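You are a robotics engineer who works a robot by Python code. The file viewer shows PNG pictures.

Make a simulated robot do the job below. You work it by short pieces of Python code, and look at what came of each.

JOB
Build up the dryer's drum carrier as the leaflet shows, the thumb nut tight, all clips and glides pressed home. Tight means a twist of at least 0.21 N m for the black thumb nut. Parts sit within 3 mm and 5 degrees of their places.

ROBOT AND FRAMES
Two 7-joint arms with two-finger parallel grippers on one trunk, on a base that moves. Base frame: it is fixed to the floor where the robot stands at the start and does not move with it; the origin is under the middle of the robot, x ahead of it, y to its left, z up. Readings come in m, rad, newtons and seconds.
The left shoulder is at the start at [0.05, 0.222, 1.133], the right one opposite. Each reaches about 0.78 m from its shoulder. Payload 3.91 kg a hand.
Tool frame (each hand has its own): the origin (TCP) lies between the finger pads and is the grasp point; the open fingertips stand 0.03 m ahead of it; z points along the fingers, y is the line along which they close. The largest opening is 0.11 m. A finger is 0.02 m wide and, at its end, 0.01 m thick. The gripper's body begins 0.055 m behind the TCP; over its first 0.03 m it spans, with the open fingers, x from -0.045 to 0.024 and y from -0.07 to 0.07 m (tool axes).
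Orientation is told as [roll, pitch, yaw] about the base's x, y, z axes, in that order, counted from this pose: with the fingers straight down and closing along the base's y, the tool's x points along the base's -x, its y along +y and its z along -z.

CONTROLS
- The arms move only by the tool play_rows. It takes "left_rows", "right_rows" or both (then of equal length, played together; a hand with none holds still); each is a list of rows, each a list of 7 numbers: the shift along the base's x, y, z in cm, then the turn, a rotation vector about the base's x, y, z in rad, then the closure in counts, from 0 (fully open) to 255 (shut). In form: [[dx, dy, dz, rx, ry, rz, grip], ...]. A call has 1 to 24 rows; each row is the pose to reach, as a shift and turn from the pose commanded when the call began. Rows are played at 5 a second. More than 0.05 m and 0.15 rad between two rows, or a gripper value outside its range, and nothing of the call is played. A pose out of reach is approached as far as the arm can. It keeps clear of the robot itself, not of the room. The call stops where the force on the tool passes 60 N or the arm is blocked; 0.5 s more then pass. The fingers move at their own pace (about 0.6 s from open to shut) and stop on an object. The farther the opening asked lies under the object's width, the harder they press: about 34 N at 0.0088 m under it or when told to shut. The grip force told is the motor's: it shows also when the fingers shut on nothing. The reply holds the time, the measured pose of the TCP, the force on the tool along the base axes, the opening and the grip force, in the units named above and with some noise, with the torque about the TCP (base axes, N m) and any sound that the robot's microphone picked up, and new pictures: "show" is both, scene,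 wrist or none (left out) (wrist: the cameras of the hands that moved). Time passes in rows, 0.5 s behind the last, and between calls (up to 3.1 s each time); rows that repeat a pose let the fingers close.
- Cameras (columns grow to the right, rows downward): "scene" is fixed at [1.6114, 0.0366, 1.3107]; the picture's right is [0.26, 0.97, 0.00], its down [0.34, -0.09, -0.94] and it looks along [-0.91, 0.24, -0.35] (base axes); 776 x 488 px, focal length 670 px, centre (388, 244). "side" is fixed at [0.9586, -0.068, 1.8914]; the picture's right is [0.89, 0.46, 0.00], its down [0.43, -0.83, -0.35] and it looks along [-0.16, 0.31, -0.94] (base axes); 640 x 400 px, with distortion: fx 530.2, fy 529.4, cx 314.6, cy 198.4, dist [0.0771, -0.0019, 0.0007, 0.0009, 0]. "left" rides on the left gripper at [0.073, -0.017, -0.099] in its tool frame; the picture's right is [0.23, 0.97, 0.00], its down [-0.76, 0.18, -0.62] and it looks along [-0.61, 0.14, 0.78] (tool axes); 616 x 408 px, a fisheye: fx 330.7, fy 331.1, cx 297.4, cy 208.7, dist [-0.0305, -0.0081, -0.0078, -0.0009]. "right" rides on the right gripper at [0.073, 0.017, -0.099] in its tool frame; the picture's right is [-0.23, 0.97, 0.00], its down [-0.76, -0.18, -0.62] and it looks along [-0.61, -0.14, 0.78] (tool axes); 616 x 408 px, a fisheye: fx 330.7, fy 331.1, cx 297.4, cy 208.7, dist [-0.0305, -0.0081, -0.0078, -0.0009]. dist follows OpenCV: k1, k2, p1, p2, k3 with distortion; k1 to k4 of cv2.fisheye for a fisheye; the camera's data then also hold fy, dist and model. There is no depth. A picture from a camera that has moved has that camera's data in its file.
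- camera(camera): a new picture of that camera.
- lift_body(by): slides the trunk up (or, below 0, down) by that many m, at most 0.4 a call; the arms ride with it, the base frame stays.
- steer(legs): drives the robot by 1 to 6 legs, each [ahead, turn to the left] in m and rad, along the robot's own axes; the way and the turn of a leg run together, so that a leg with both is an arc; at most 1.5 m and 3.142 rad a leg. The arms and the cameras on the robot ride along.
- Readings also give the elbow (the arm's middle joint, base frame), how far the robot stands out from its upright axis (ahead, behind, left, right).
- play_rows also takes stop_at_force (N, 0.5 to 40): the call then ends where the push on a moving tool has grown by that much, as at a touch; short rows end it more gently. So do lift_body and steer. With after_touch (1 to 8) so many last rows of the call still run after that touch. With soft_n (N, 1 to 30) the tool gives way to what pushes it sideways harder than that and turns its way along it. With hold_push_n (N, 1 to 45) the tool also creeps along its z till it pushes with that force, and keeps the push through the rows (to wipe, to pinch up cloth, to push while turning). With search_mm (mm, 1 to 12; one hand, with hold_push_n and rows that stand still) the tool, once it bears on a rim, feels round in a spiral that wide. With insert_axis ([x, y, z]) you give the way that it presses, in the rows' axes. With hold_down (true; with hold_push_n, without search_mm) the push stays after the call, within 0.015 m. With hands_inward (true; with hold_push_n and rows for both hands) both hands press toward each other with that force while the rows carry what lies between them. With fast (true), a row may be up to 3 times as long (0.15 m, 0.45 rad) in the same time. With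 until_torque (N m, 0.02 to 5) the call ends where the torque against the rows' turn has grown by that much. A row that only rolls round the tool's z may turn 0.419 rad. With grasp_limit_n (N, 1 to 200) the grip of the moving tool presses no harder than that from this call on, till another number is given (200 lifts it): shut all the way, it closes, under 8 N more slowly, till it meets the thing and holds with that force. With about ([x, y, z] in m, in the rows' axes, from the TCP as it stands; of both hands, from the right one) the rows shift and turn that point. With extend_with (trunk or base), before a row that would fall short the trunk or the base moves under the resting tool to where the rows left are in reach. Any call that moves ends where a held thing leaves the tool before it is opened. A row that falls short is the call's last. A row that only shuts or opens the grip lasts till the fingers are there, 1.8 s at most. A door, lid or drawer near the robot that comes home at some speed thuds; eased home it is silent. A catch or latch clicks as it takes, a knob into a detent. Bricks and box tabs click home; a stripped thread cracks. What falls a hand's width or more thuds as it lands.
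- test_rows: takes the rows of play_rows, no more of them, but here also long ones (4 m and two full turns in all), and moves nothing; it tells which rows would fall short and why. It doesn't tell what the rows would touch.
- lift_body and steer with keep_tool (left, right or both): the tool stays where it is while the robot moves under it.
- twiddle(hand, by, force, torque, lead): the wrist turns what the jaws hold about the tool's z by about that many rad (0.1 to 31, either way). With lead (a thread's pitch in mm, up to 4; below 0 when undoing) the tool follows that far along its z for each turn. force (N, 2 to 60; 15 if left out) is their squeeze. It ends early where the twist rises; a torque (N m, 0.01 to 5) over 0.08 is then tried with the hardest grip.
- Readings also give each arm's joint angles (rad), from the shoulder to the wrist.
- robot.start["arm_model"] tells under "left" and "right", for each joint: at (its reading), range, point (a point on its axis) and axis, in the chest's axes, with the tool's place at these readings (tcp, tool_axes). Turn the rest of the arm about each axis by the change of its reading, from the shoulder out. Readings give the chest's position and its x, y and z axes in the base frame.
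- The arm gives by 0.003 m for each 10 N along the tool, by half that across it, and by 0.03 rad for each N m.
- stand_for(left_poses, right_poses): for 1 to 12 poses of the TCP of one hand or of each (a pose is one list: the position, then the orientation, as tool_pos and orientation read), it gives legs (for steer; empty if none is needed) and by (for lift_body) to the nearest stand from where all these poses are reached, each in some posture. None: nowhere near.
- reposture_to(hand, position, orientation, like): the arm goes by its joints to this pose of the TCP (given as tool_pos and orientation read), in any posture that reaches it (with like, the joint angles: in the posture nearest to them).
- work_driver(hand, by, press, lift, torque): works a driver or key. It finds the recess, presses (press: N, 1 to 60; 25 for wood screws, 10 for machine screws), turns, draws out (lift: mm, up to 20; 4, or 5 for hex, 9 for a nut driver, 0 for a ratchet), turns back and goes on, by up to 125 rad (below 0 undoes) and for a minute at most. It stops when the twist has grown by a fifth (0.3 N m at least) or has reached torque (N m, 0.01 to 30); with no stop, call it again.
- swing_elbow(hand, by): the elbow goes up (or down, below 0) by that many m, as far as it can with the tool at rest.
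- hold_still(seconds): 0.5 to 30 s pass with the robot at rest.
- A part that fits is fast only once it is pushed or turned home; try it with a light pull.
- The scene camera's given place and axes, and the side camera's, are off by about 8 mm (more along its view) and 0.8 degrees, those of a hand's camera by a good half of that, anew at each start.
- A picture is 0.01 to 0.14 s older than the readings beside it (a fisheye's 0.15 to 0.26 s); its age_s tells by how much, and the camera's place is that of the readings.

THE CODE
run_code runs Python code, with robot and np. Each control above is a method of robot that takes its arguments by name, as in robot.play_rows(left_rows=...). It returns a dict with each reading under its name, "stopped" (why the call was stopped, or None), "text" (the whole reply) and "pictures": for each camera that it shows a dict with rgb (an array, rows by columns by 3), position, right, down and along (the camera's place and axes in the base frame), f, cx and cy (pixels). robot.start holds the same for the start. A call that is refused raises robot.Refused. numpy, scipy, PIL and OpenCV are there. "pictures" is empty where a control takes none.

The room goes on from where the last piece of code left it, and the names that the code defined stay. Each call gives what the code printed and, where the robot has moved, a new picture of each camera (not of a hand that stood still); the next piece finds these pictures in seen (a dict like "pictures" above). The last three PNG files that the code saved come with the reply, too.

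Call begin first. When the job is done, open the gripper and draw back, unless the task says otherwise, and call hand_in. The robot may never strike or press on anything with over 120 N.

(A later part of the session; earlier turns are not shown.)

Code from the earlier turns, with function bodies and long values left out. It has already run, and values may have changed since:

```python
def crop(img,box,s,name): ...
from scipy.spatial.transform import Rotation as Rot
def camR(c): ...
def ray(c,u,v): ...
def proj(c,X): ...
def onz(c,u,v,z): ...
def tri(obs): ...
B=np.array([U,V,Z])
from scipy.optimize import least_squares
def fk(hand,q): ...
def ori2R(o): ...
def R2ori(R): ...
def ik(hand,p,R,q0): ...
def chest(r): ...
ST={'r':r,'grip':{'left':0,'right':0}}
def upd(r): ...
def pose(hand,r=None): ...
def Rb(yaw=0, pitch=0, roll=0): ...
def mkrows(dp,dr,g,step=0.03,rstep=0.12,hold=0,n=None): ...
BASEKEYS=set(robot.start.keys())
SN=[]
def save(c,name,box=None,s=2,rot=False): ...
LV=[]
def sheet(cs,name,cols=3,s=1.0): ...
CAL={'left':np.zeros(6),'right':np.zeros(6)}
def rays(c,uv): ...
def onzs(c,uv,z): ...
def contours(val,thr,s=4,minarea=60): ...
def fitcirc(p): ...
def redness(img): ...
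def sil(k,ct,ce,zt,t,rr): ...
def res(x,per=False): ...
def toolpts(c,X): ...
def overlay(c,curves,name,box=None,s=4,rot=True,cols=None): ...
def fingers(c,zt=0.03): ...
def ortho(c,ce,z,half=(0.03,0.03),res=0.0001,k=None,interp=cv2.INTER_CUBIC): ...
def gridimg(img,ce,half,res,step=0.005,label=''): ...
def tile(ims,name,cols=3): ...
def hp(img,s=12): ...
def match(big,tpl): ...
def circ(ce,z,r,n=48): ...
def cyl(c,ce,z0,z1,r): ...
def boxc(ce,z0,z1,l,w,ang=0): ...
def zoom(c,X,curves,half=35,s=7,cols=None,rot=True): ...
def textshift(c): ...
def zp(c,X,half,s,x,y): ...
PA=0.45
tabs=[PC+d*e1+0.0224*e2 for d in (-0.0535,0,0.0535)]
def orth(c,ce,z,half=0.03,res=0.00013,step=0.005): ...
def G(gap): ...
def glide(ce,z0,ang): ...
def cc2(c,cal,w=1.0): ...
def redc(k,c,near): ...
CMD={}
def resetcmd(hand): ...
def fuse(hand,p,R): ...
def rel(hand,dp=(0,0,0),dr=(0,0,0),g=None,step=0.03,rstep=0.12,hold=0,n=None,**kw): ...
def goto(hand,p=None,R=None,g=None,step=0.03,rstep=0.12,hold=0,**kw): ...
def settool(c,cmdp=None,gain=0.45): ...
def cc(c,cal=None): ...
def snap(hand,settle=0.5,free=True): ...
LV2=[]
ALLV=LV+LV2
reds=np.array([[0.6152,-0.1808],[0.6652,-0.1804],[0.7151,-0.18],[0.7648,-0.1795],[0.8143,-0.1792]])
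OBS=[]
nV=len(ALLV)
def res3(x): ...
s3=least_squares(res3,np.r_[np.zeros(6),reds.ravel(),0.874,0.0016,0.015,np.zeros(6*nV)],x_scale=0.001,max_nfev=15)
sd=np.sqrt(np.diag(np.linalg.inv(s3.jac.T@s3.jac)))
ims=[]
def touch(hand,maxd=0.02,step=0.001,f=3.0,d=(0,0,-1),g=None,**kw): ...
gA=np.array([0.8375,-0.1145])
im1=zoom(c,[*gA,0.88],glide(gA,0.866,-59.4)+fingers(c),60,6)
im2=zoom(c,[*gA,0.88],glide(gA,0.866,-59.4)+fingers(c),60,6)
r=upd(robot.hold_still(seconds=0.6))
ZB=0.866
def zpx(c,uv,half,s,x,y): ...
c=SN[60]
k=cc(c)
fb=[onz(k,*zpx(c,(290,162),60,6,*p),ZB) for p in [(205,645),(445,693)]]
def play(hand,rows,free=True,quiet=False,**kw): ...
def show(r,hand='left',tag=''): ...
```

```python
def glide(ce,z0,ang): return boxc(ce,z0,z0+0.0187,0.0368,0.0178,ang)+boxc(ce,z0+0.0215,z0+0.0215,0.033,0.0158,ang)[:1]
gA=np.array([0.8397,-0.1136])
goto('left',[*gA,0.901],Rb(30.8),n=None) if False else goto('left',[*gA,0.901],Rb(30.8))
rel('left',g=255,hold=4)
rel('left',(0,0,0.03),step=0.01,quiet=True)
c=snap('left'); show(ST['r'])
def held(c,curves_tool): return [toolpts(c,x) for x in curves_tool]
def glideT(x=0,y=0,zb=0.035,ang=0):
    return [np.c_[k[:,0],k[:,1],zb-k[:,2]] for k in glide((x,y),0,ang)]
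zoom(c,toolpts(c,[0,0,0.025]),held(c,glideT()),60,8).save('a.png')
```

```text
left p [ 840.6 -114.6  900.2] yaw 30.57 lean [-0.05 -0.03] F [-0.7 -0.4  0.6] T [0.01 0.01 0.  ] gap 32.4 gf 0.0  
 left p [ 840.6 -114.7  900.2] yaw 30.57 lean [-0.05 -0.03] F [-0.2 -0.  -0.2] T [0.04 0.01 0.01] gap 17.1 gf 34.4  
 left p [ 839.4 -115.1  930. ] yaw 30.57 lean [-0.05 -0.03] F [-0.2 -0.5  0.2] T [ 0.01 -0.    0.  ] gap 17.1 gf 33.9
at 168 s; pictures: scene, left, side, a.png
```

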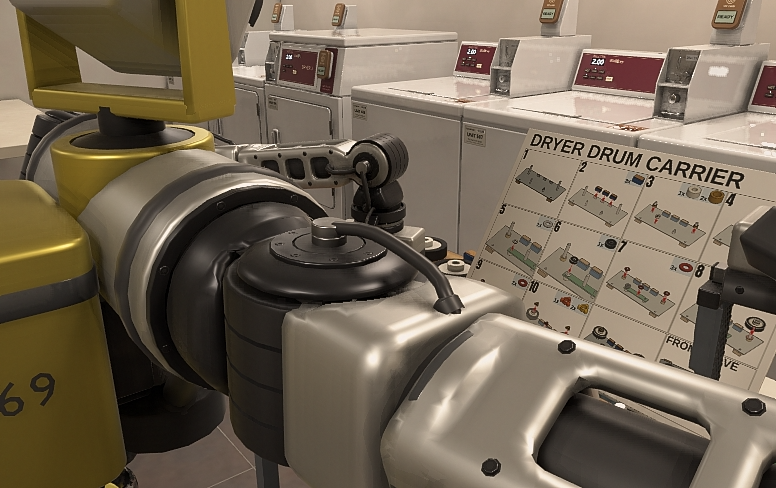

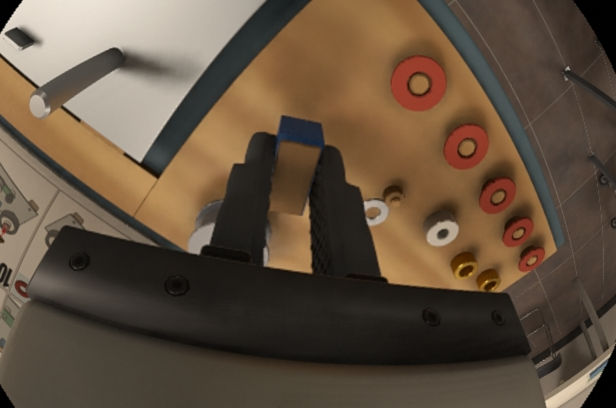

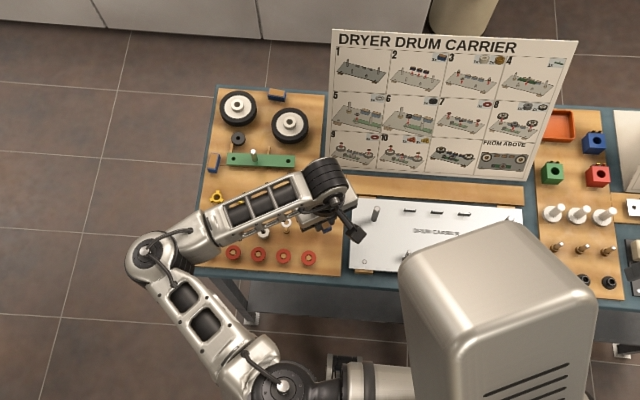

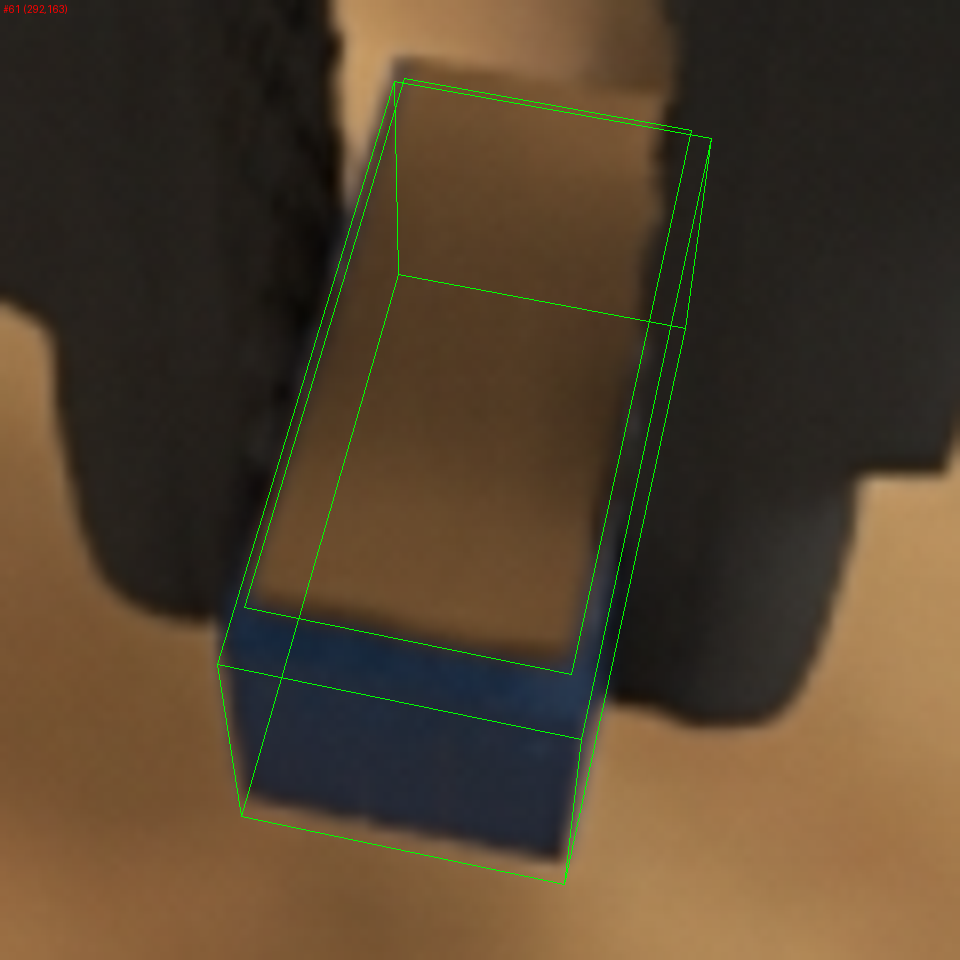

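```python
ZP=0.877
goto('left',[0.84,-0.114,1.0],quiet=True)
goto('left',[*(tabs[0]+[-0.025,0]),1.0],Rb(90+PA),quiet=True)
goto('left',[*(tabs[0]+[-0.025,0]),0.94],step=0.015)
c=snap('left'); print(c['tp'],c['meas'])
def tabc(j): return boxc(tabs[j],ZP,ZP+0.014,0.0225,0.003,PA)
im1=zoom(c,[*tabs[0],0.885],tabc(0),35,10)
im2=zoom(c,toolpts(c,[0,0,0.025]),held(c,glideT(-0.001)),58,6)
tile([im1,im2],'a.png',2)
```

```text
left p [985.8 -66.1 941.5] yaw 90.34 lean [-0.23  0.06] F [-0.5  0.5 -0.7] T [0.   0.   0.02] gap 17.1 gf 34.1  
[ 0.9849 -0.0661  0.9408] [ 0.9849 -0.066   0.9415]
at 173 s; pictures: scene, left, side, a.png
```

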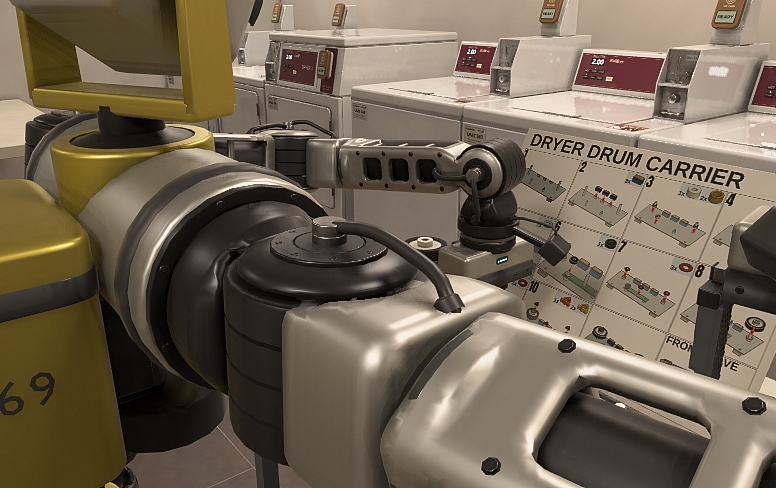

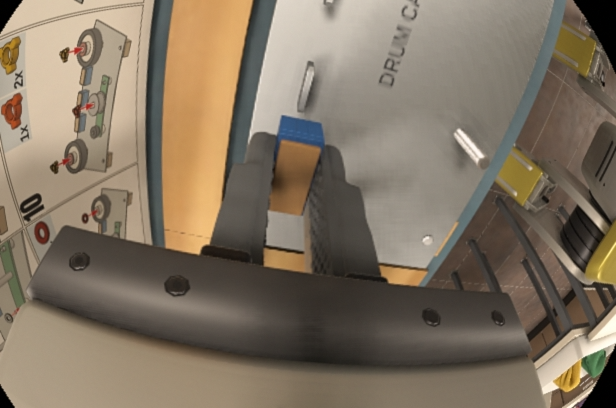

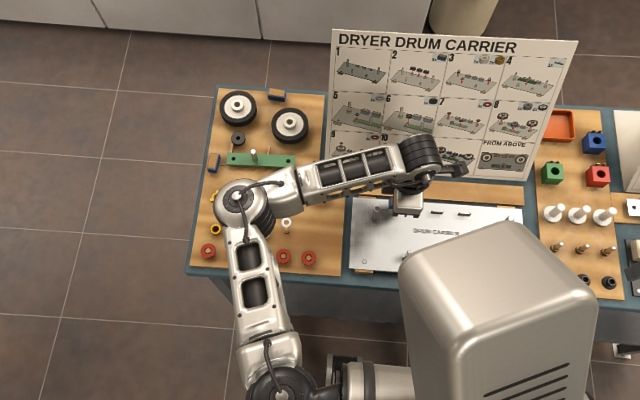

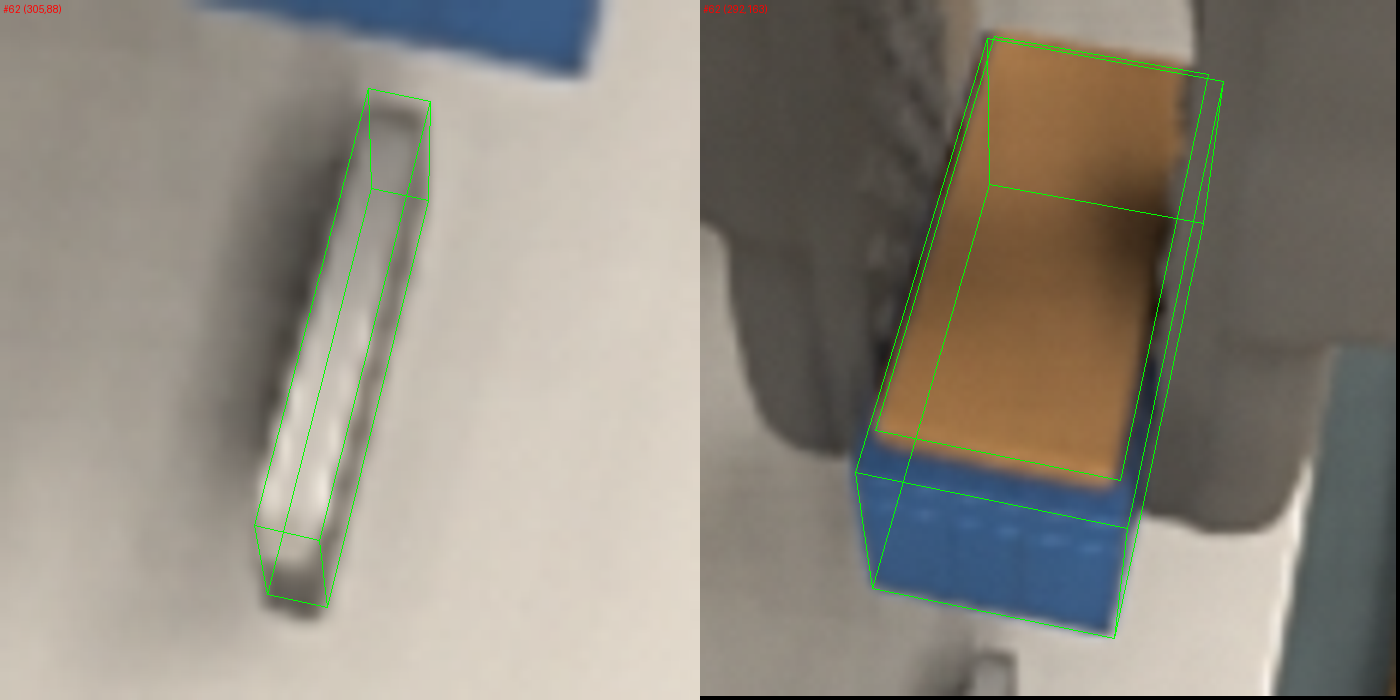

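```python
tgt=tabs[0]+[0.0016,0]
rel('left',[*(tgt-c['tp'][:2]),0.930-c['tp'][2]],step=0.01)
r=touch('left',0.02,f=5)
c=snap('left',free=False); show(ST['r'])
zoom(c,toolpts(c,[0,0,0.025]),held(c,glideT(-0.001))+tabc(0),58,6).save('a.png')
```

```text
left p [1010.7  -65.6  929.1] yaw 90.34 lean [-0.23 -0.06] F [-1.   0.9 -0.5] T [ 0.03  0.02 -0.02] gap 17.1 gf 34.4  
 left p [1012.6  -65.1  913.6] yaw 90.22 lean [0. 0.] F [-0.4 -0.5  4.4] T [-0.11 -0.06 -0.02] gap 17.1 gf 34.1  {'heard': 'snap'}
 left p [1012.6  -65.1  913.6] yaw 90.22 lean [-0.11 -0.  ] F [-0.7 -0.6  4.2] T [-0.06 -0.03 -0.02] gap 17.1 gf 34.2
at 179 s; pictures: scene, left, side, a.png
```

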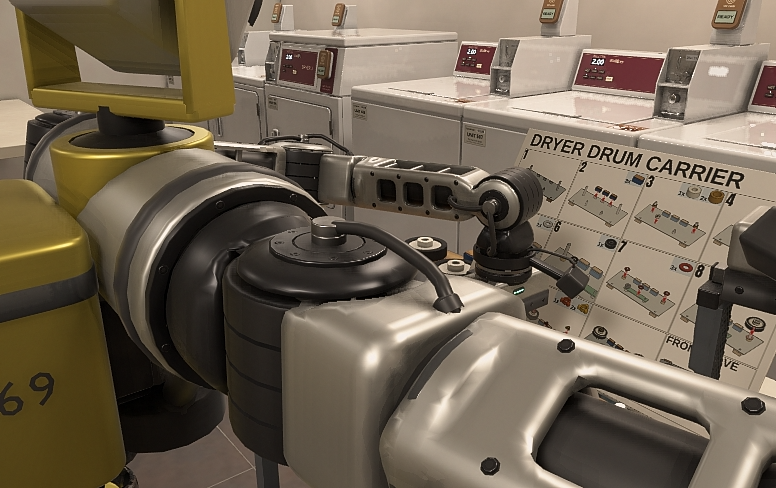

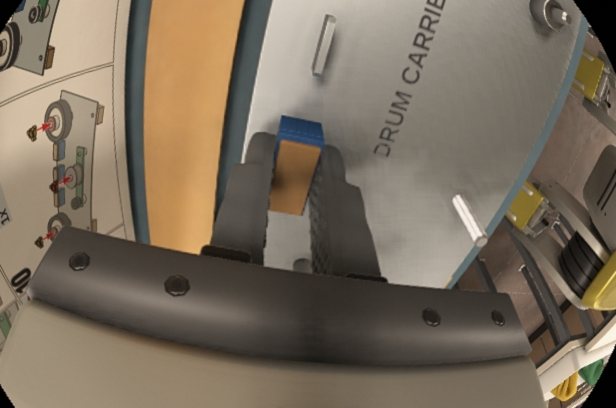

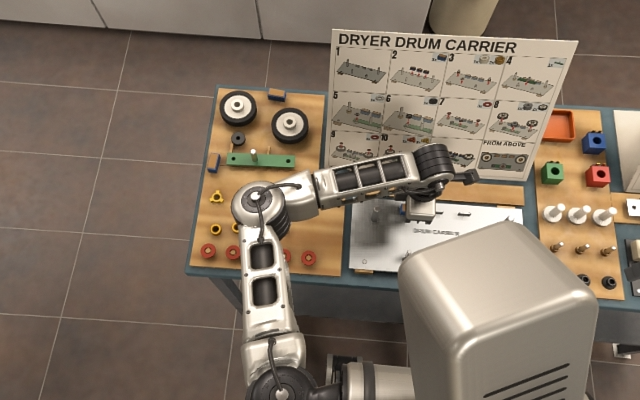

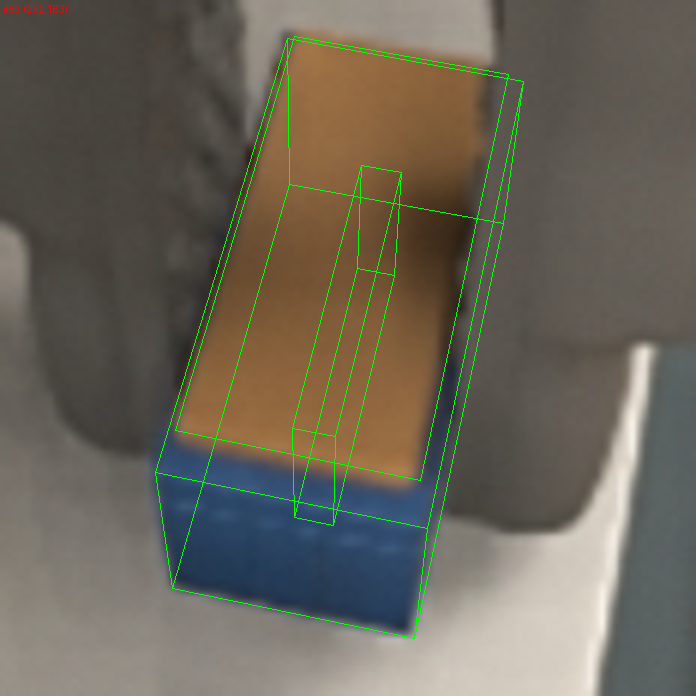

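```python
print(CMD['left']['p'],c['meas'])
def press(hand,fmax=20,step=0.001,nmax=14,verbose=True):
    log=[]
    for i in range(nmax):
        r=rel(hand,(0,0,-step),hold=2,free=False,quiet=True)
        F=B@np.array(r.get(hand+'_mean force',r[hand+'_force'])); p=pose(hand)[0]
        log.append((CMD[hand]['p'][2],p[2],F))
        if verbose: print('  cmdz %.1f z %.1f'%(CMD[hand]['p'][2]*1e3,p[2]*1e3),'F',F.round(1),r.get('heard',''),'gap',r[hand+'_finger_gap'])
        if F[2]>fmax or r['stopped']: break
    return log
lg=press('left',20)
```

```text
[ 1.0115 -0.0663  0.9094] [ 1.0116 -0.066   0.9123]
  cmdz 908.4 z 913.6 F [ 0.5 -1.2  6.6]  gap 0.0171
  cmdz 907.4 z 913.6 F [ 0.3 -1.4  8. ]  gap 0.0171
  cmdz 906.4 z 913.6 F [-0.5 -2.3 11.9]  gap 0.0171
  cmdz 905.4 z 913.6 F [-1.9 -1.3 13.9]  gap 0.0171
  cmdz 904.4 z 913.6 F [-2.8 -1.3 14.3]  gap 0.0171
  cmdz 903.4 z 913.6 F [-2.5 -1.7 16.1]  gap 0.0171
  cmdz 902.4 z 913.6 F [-2.6 -1.5 18.4]  gap 0.0171
  cmdz 901.4 z 913.6 F [-3.  -1.7 20.8]  gap 0.0171
at 185 s; pictures: scene, side
```

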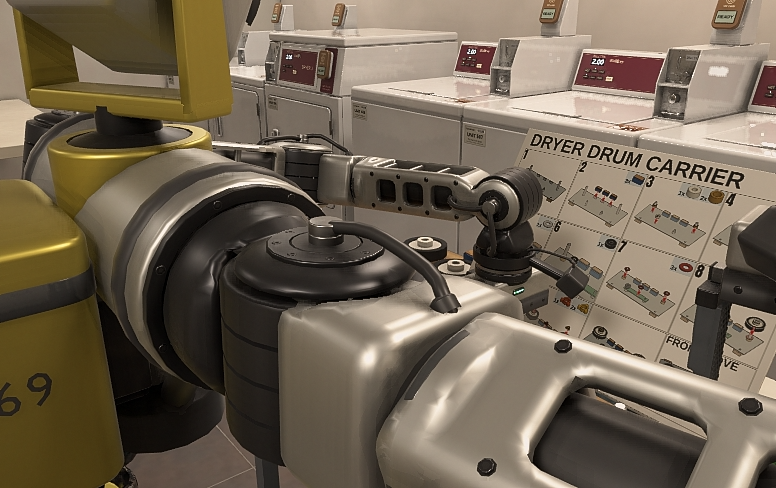

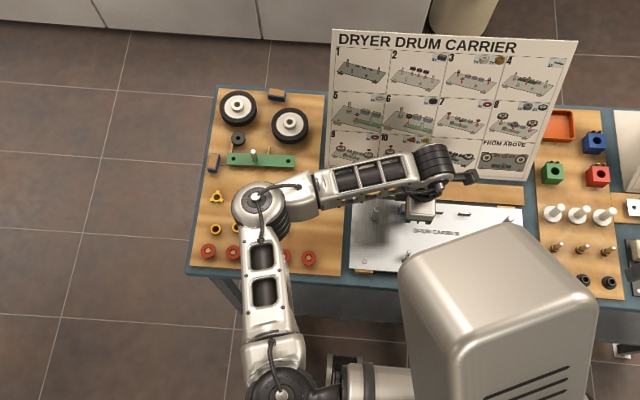

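```python
goto('left',[*CMD['left']['p'][:2],0.9115],step=0.004,free=False)
rel('left',g=G(0.03),hold=2,quiet=True)
rel('left',(0,0,0.03),step=0.01,quiet=True)
c=snap('left'); im1=zoom(c,[*tabs[0],0.885],glide(tabs[0],ZP,PA),60,6)
goto('left',[1.0,-0.07,1.0],quiet=True)
goto('left',[0.75,-0.07,1.0],Rb(100),quiet=True)
gB=np.array([0.602,0.0115])
goto('left',[*gB,1.0],Rb(176.3),g=G(0.028),quiet=True)
goto('left',[*gB,0.935],step=0.02)
c=snap('left'); im2=zoom(c,[*gB,0.88],glide(gB,ZB,86.3)+fingers(c),60,6)
tile([im1,im2],'a.png',2)
```

```text
left p [1012.6  -65.1  913.6] yaw 90.22 lean [-0.12  0.11] F [1.  1.3 1.6] T [ 0.03 -0.   -0.02] gap 17.1 gf 34.1  
 left p [602.1  11.4 934.6] yaw 175.94 lean [-0.06  0.  ] F [-1.   0.5  0.6] T [0.01 0.02 0.  ] gap 28.1 gf 0.0
at 195 s; pictures: scene, left, side, a.png
```

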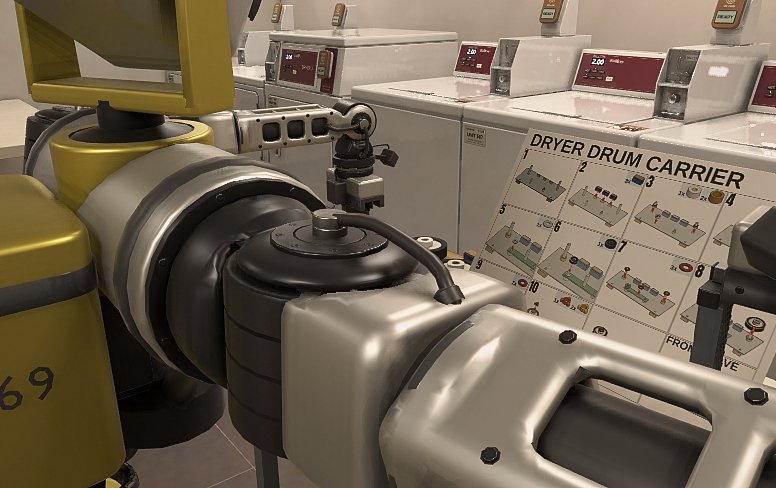

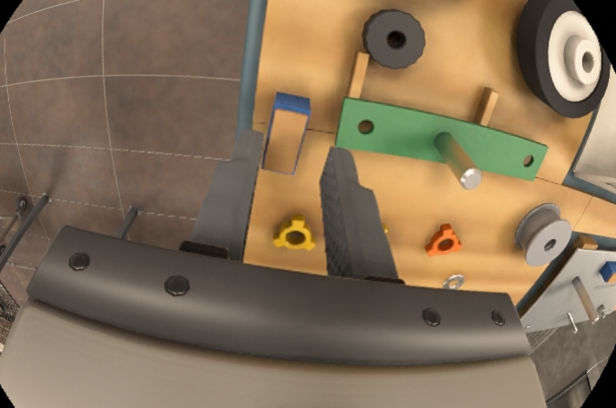

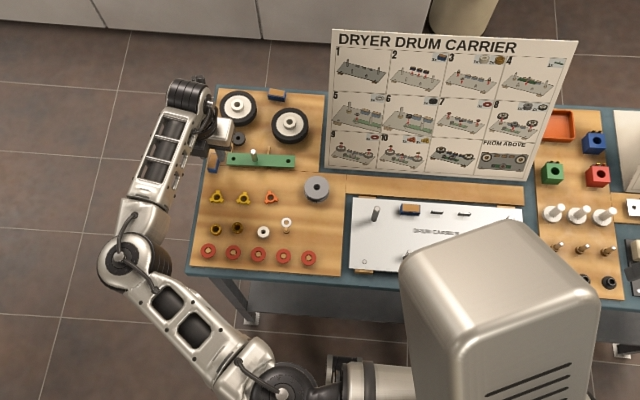

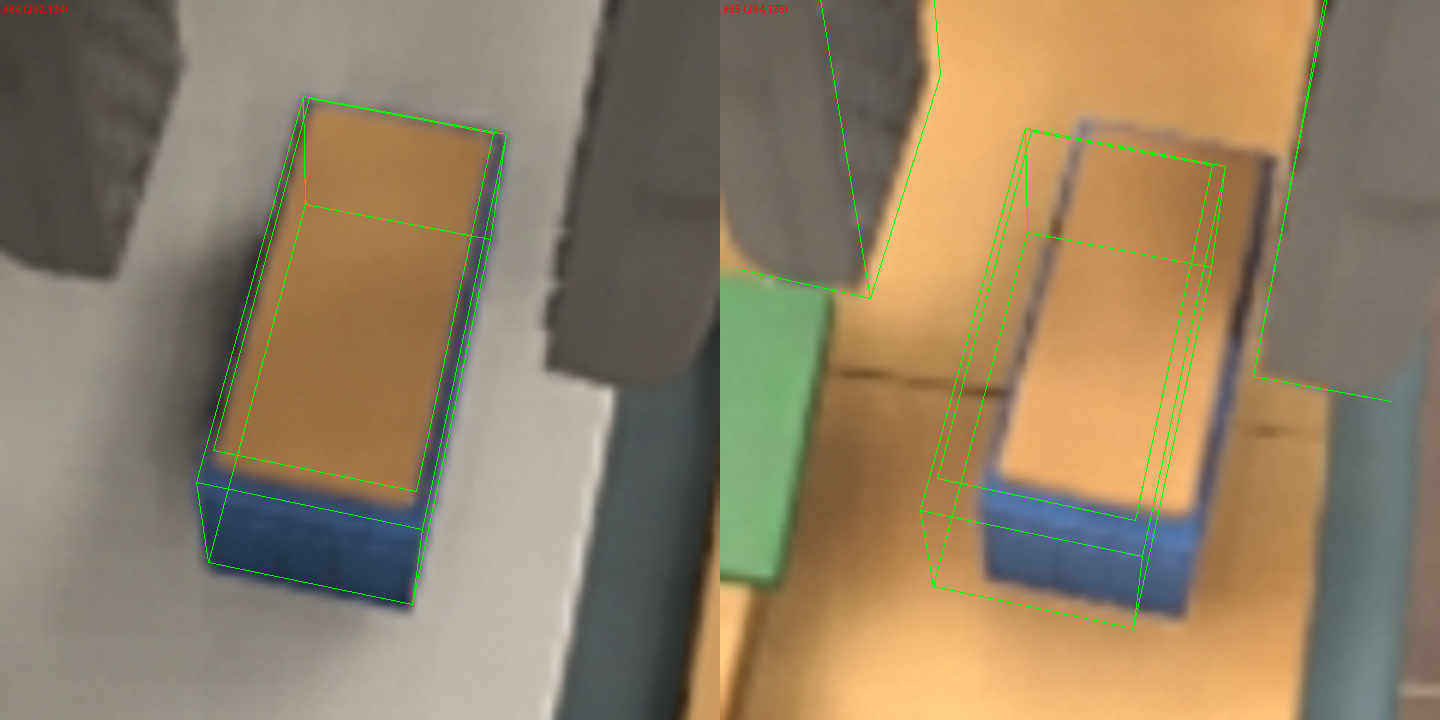

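```python
def fitglide(c,uv,half,s,pts,z0):
    k=cc(c); q=[onz(k,*zpx(c,uv,half,s,*p),z0+(0 if i<2 else 0.0187))[:2] for i,p in enumerate(pts)]
    d=(q[2]+q[3]-q[0]-q[1])/2; return np.mean(q,0),np.degrees(np.arctan2(d[1],d[0])),np.linalg.norm(d)
gB,aB,l=fitglide(c,(294,136),60,6,[(267,578),(466,617),(358,121),(557,158)],ZB); print(gB,aB,l)
print('arm end',onzs(cc(c),[[346,97],[336,145]],0.881))
gB=gB-c['tp'][:2]+c['cmd'][:2]
yawB=(aB-90)%360
goto('left',[*gB,0.93],Rb(yawB),quiet=True)
r=goto('left',[*gB,0.901],step=0.004,stop_at_force=5)
if not r['stopped']:
    rel('left',g=255,hold=4)
    rel('left',(0,0,0.03),step=0.01,quiet=True)
    goto('left',[*gB,1.0],quiet=True)
    goto('left',[0.78,-0.07,1.0],Rb(120),quiet=True)
    goto('left',[*(tabs[1]+[-0.025,0]),1.0],Rb(90+PA),quiet=True)
    goto('left',[*(tabs[1]+[-0.025,0]),0.945],step=0.015)
    c=snap('left'); print(c['tp'],c['meas'])
    tile([zoom(c,[*tabs[1],0.885],tabc(1),35,10),zoom(c,toolpts(c,[0,0,0.025]),held(c,glideT()),58,6)],'a.png',2)
```

```text
[0.5977 0.0094] -93.6731553434912 0.03673744070998038
arm end [[0.6236 0.0366 0.881 ]
 [0.6243 0.0099 0.881 ]]
 left p [599.1   9.  900.6] yaw 176.57 lean [-0.11  0.12] F [-0.1  0.  -0.5] T [ 0.   -0.04 -0.03] gap 28.1 gf 0.0  
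 left p [599.1   9.  900.5] yaw 176.57 lean [-0.11  0.12] F [-0.1  0.1  0.1] T [ 0.    0.01 -0.01] gap 17.0 gf 34.2  
 left p [1039.   -67.1  945. ] yaw 90.51 lean [-0.17  0.06] F [ 0.5 -0.9 -0.3] T [ 0.01 -0.01 -0.02] gap 17.0 gf 34.3  
[ 1.0385 -0.0661  0.9444] [ 1.0386 -0.0664  0.9439]
at 207 s; pictures: scene, left, side, a.png
```

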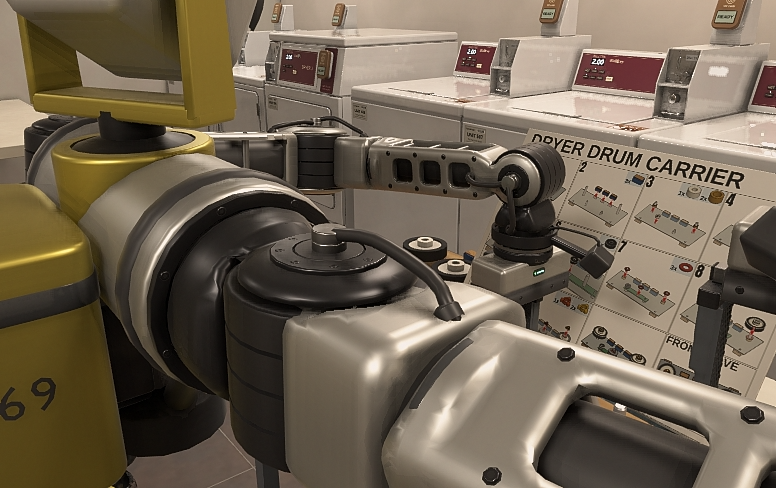

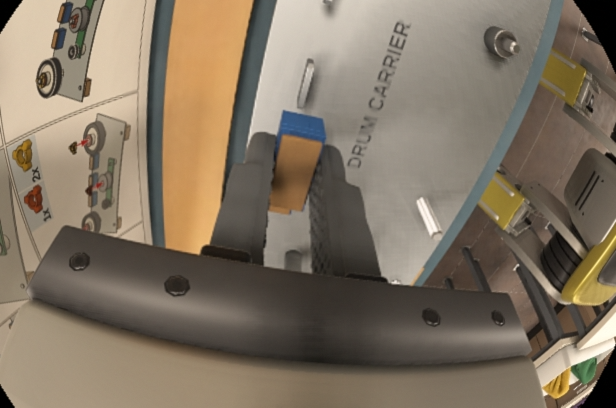

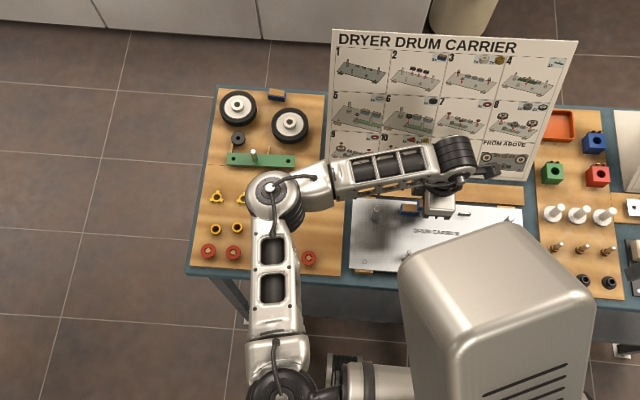

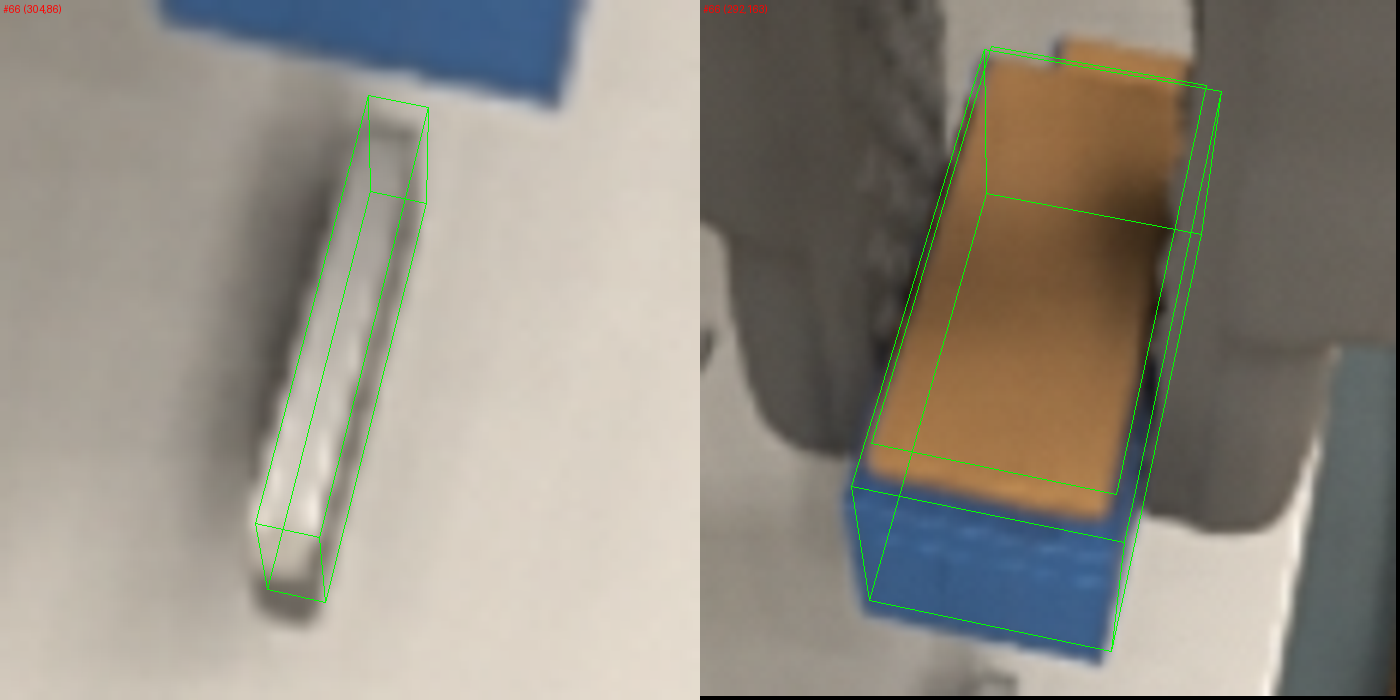

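```python
def seat_glide(c,tgt):
    rel('left',[*(tgt-c['tp'][:2]),0.930-c['tp'][2]],step=0.01,quiet=True)
    r=touch('left',0.02,f=7)
    if r['stopped'] and pose('left')[0][2]>0.915: return False
    press('left',18,step=0.002)
    goto('left',[*CMD['left']['p'][:2],0.9115],step=0.004,free=False)
    rel('left',g=G(0.03),hold=2,quiet=True)
    rel('left',(0,0,0.03),step=0.01,quiet=True)
    return True
ok=seat_glide(c,tabs[1]+[0.0002,-0.0001])
c=snap('left'); zoom(c,[*tabs[1],0.885],glide(tabs[1],ZP,PA),60,6).save('a.png')
gC=np.array([0.7135,0.183])
for yw in (84.5,264.5):
    for z in (0.90,0.96):
        print(yw,z,robot.stand_for(left_poses=[list(B.T@np.array([*gC,z]))+list(R2ori(B.T@Rb(yw)))])['text'])
```

```text
left p [1064.2  -65.7  913.1] yaw 90.45 lean [-0.    0.06] F [ 0.3 -0.4  5.2] T [-0.05  0.01 -0.01] gap 17.0 gf 33.9  {'heard': 'snap'}
  cmdz 908.5 z 913.1 F [-0.4 -1.8  8.6]  gap 0.017
  cmdz 906.5 z 913.0 F [-0.1 -1.4 12.3]  gap 0.017
  cmdz 904.5 z 913.0 F [-0.9 -2.3 16.5]  gap 0.017
  cmdz 902.5 z 913.0 F [-1.8 -2.8 20.5]  gap 0.017
 left p [1064.3  -65.6  913.1] yaw 90.45 lean [-0.    0.06] F [ 1.1 -0.6  4.4] T [-0.01 -0.06  0.01] gap 17.0 gf 34.0  
84.5 0.9 legs: [[1.05, 0.0]]
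by: 0.0
84.5 0.96 legs: [[1.05, 0.0]]
by: 0.0
264.5 0.9 legs: [[1.05, 0.0]]
by: 0.0
264.5 0.96 legs: [[1.05, 0.0]]
by: 0.0
at 219 s; pictures: scene, left, side, a.png
```

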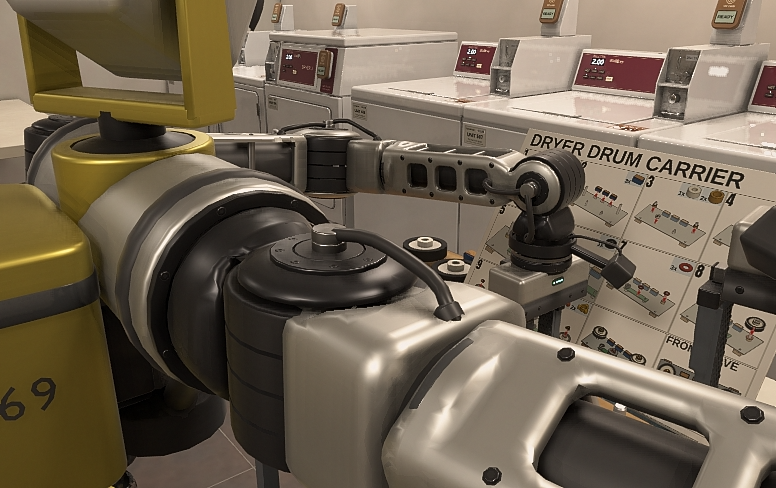

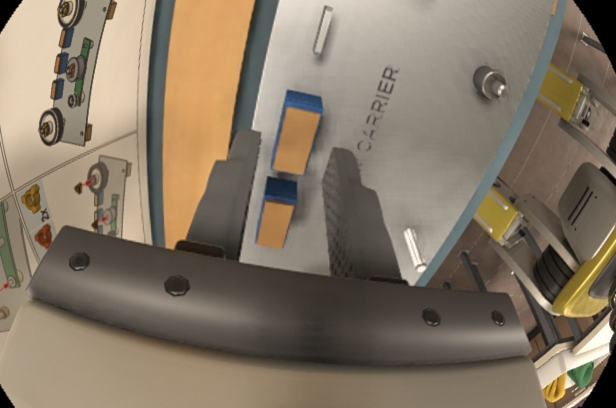

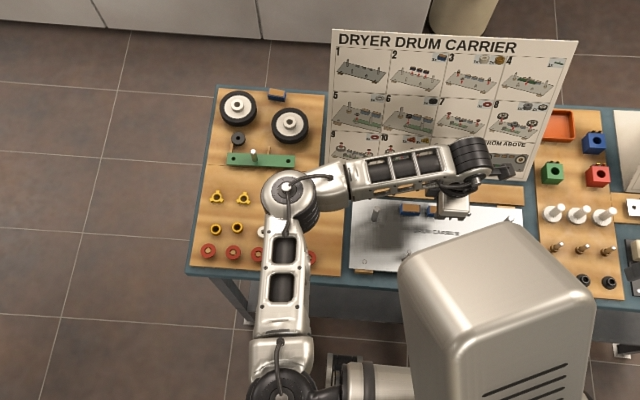

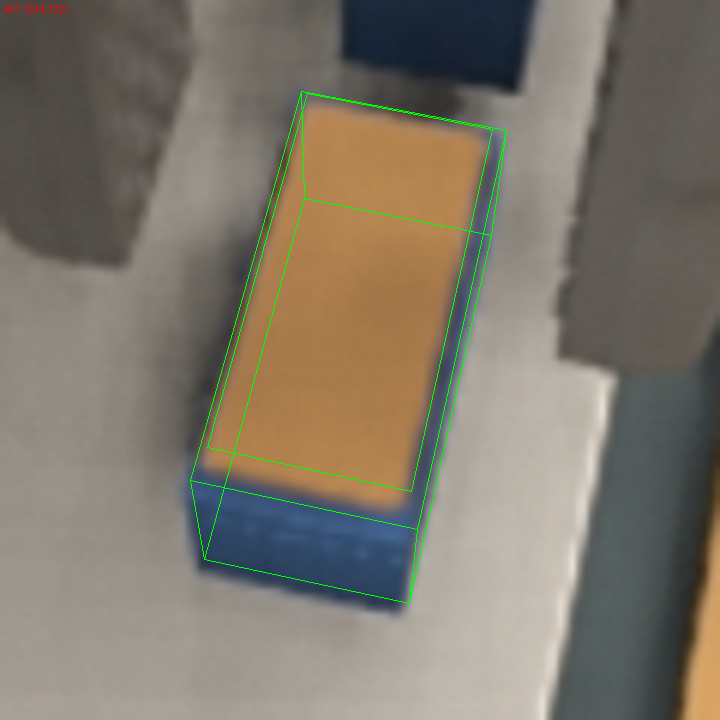

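```python
def reach(p,R,hand='left',q0=None):
    cp,cR=chest(ST['r']); q0=np.array([1.5,0.6,-1.55,1.0,-1.6,1.5,-2.0]) if q0 is None else q0
    return ik(hand,cR.T@(B.T@np.array(p)-cp),cR.T@B.T@R,q0)
for name,pt,yw in (('gC',gC,-5.5),('gC',gC,174.5),('w1',[0.636,0.14],17),('w1',[0.636,0.14],100),('w2',[0.752,0.105],60)):
    for pit in (0,8,12,16):
        R=Rot.from_rotvec(np.radians(pit)*np.array([np.cos(np.radians(yw if yw<90 else yw-180)),np.sin(np.radians(yw if yw<90 else yw-180)),0])).as_matrix()@Rb(yw) if yw!=100 else Rb(yw)
        tip=np.array([*pt,0.872]); p=tip-R[:,2]*0.03
        q,e=reach(p,R); q2,e2=reach(p+[0,0,0.06],R); print(name,yw,pit,round(e,4),round(e2,4),q.round(2))
```

```text
gC -5.5 0 0.0559 0.0545 [ 1.5   0.4  -1.71  0.56 -1.57  1.27 -2.95]
gC -5.5 8 0.0376 0.0362 [ 1.49  0.45 -1.71  0.63 -1.57  1.18 -2.95]
gC -5.5 12 0.029 0.0276 [ 1.49  0.47 -1.72  0.67 -1.57  1.13 -2.95]
gC -5.5 16 0.0208 0.0194 [ 1.49  0.51 -1.72  0.71 -1.57  1.07 -2.95]
gC 174.5 0 0.0407 0.0381 [ 1.45  0.22 -1.43  0.14 -1.71  1.34 -0.18]
gC 174.5 8 0.0195 0.0167 [ 1.45  0.23 -1.43  0.14 -1.68  1.26 -0.2 ]
gC 174.5 12 0.0091 0.0061 [ 1.44  0.24 -1.47  0.14 -1.61  1.22 -0.21]
gC 174.5 16 0.0 0.0 [ 1.44  0.32 -1.5   0.28 -1.59  1.18 -0.14]
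w1 17 0 0.0244 0.0221 [ 1.46  0.43 -1.58  0.3  -1.57  1.38 -2.95]
w1 17 8 0.0028 0.0003 [ 1.46  0.45 -1.59  0.34 -1.57  1.3  -2.95]
w1 17 12 0.0 0.0 [ 1.44  0.57 -1.56  0.57 -1.65  1.25 -2.83]
w1 17 16 0.0 0.0 [ 1.44  0.66 -1.58  0.76 -1.7   1.18 -2.71]
w1 100 0 0.0225 0.02 [ 1.46  0.35 -1.53  0.14 -1.59  1.39 -1.62]
w1 100 8 0.0225 0.02 [ 1.46  0.35 -1.53  0.14 -1.59  1.39 -1.62]
w1 100 12 0.0225 0.02 [ 1.46  0.35 -1.53  0.14 -1.59  1.39 -1.62]
w1 100 16 0.0225 0.02 [ 1.46  0.35 -1.53  0.14 -1.59  1.39 -1.62]
w2 60 0 0.0 0.0 [ 1.45  0.47 -1.56  0.74 -1.61  1.46 -1.82]
w2 60 8 0.0 0.0 [ 1.47  0.51 -1.61  0.91 -1.73  1.43 -1.67]
w2 60 12 0.0 0.0 [ 1.47  0.52 -1.63  0.98 -1.79  1.42 -1.6 ]
w2 60 16 0.0 0.0 [ 1.47  0.52 -1.66  1.04 -1.86  1.42 -1.53]
at 219 s; pictures: none, as the robot has not moved
```

```python
def Rtilt(yw,pit):
    a=np.radians(yw if yw<90 else yw-180)
    return Rot.from_rotvec(np.radians(pit)*np.array([np.cos(a),np.sin(a),0])).as_matrix()@Rb(yw)
def tipto(hand,tip,R,**kw): return goto(hand,np.array(tip)-R[:,2]*0.03,R,**kw)
goto('left',[1.06,-0.07,1.0],quiet=True)
goto('left',[0.72,-0.05,1.0],Rb(120),g=G(0.05),quiet=True)
RC=Rtilt(174.5,20)
tipto('left',[0.712,0.08,0.97],RC,quiet=True)
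tipto('left',[0.712,0.183,0.95],RC,step=0.02,quiet=True)
tipto('left',[0.712,0.183,0.91],RC,step=0.01)
c=snap('left'); zoom(c,[*gC,0.88],glide(gC,ZB,-5.5)+fingers(c),70,6).save('a.png'); print(c['q'])
```

```text
left p [710.4 173.7 938.1] yaw 174.30 lean [ 2.02 19.16] F [ 0.3 -0.4  0.1] T [-0.01  0.04 -0.04] gap 50.0 gf 0.0  
[ 1.403  0.485 -1.246  0.63  -1.861  1.248  0.019]
at 229 s; pictures: scene, left, side, a.png
```

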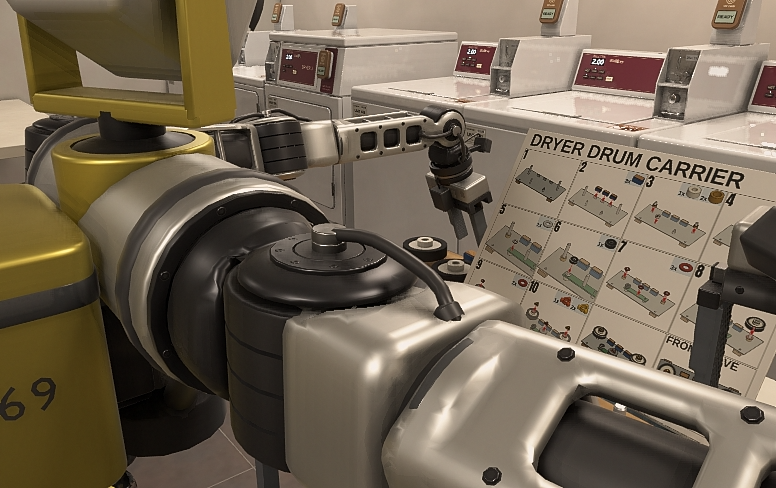

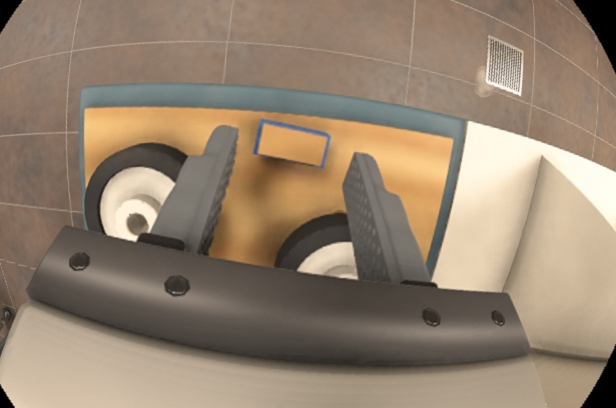

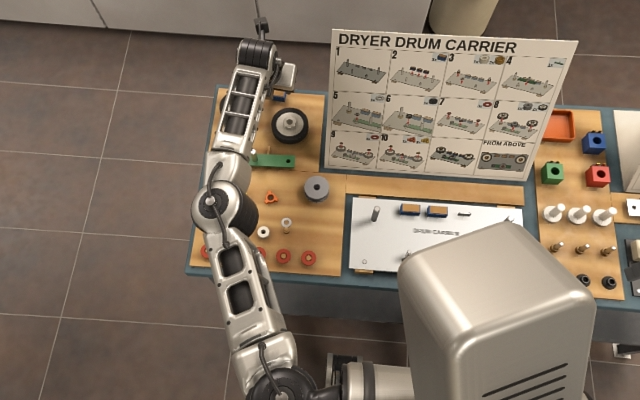

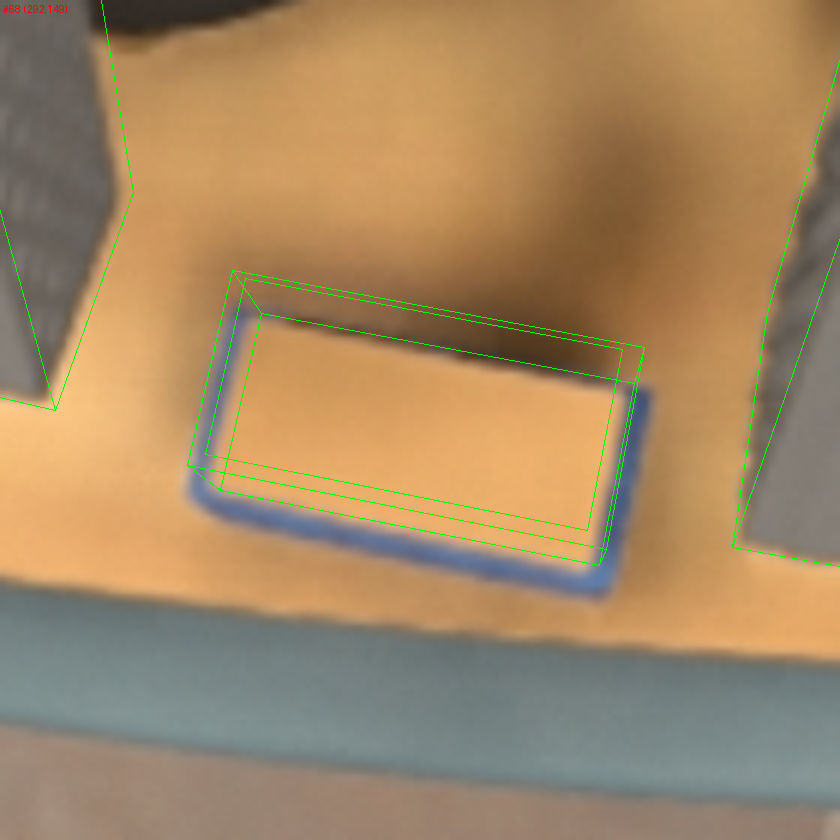

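```python
k=cc(c); q=np.array([onz(k,*zpx(c,(292,149),70,6,*p),ZB+0.0187)[:2] for p in [(237,311),(653,388),(612,585),(188,500)]])
gC=q.mean(0)-c['tp'][:2]+c['cmd'][:2]; d=q[0]+q[3]-q[1]-q[2]; print(gC,np.degrees(np.arctan2(d[1],d[0])))
tip=np.array([gC[0],gC[1]+0.002,0.873])
tipto('left',tip+[0,0,0.025],RC,step=0.01,quiet=True)
r=tipto('left',tip,RC,step=0.003,stop_at_force=5)
if not r['stopped']:
    rel('left',g=255,hold=4)
    rel('left',(0,0,0.06),step=0.012)
    c=snap('left'); save(c,'a.png',(200,80,400,280),4,True)
```

```text
[0.7129 0.1859] -5.400780094623652
 left p [712.6 178.4 901.9] yaw 174.58 lean [ 1.94 19.39] F [0.2 0.4 0.4] T [-0.02 -0.01  0.02] gap 50.0 gf 0.1  
 left p [712.1 179.  902.1] yaw 174.58 lean [ 1.94 19.39] F [-0.1 -0.1  0.1] T [0.01 0.02 0.  ] gap 37.7 gf 34.7  
 left p [713.1 177.4 962.9] yaw 174.58 lean [ 1.94 19.39] F [ 0.9 -0.5  0.4] T [-0.01 -0.01  0.01] gap 37.7 gf 34.1
at 235 s; pictures: scene, left, side, a.png
```

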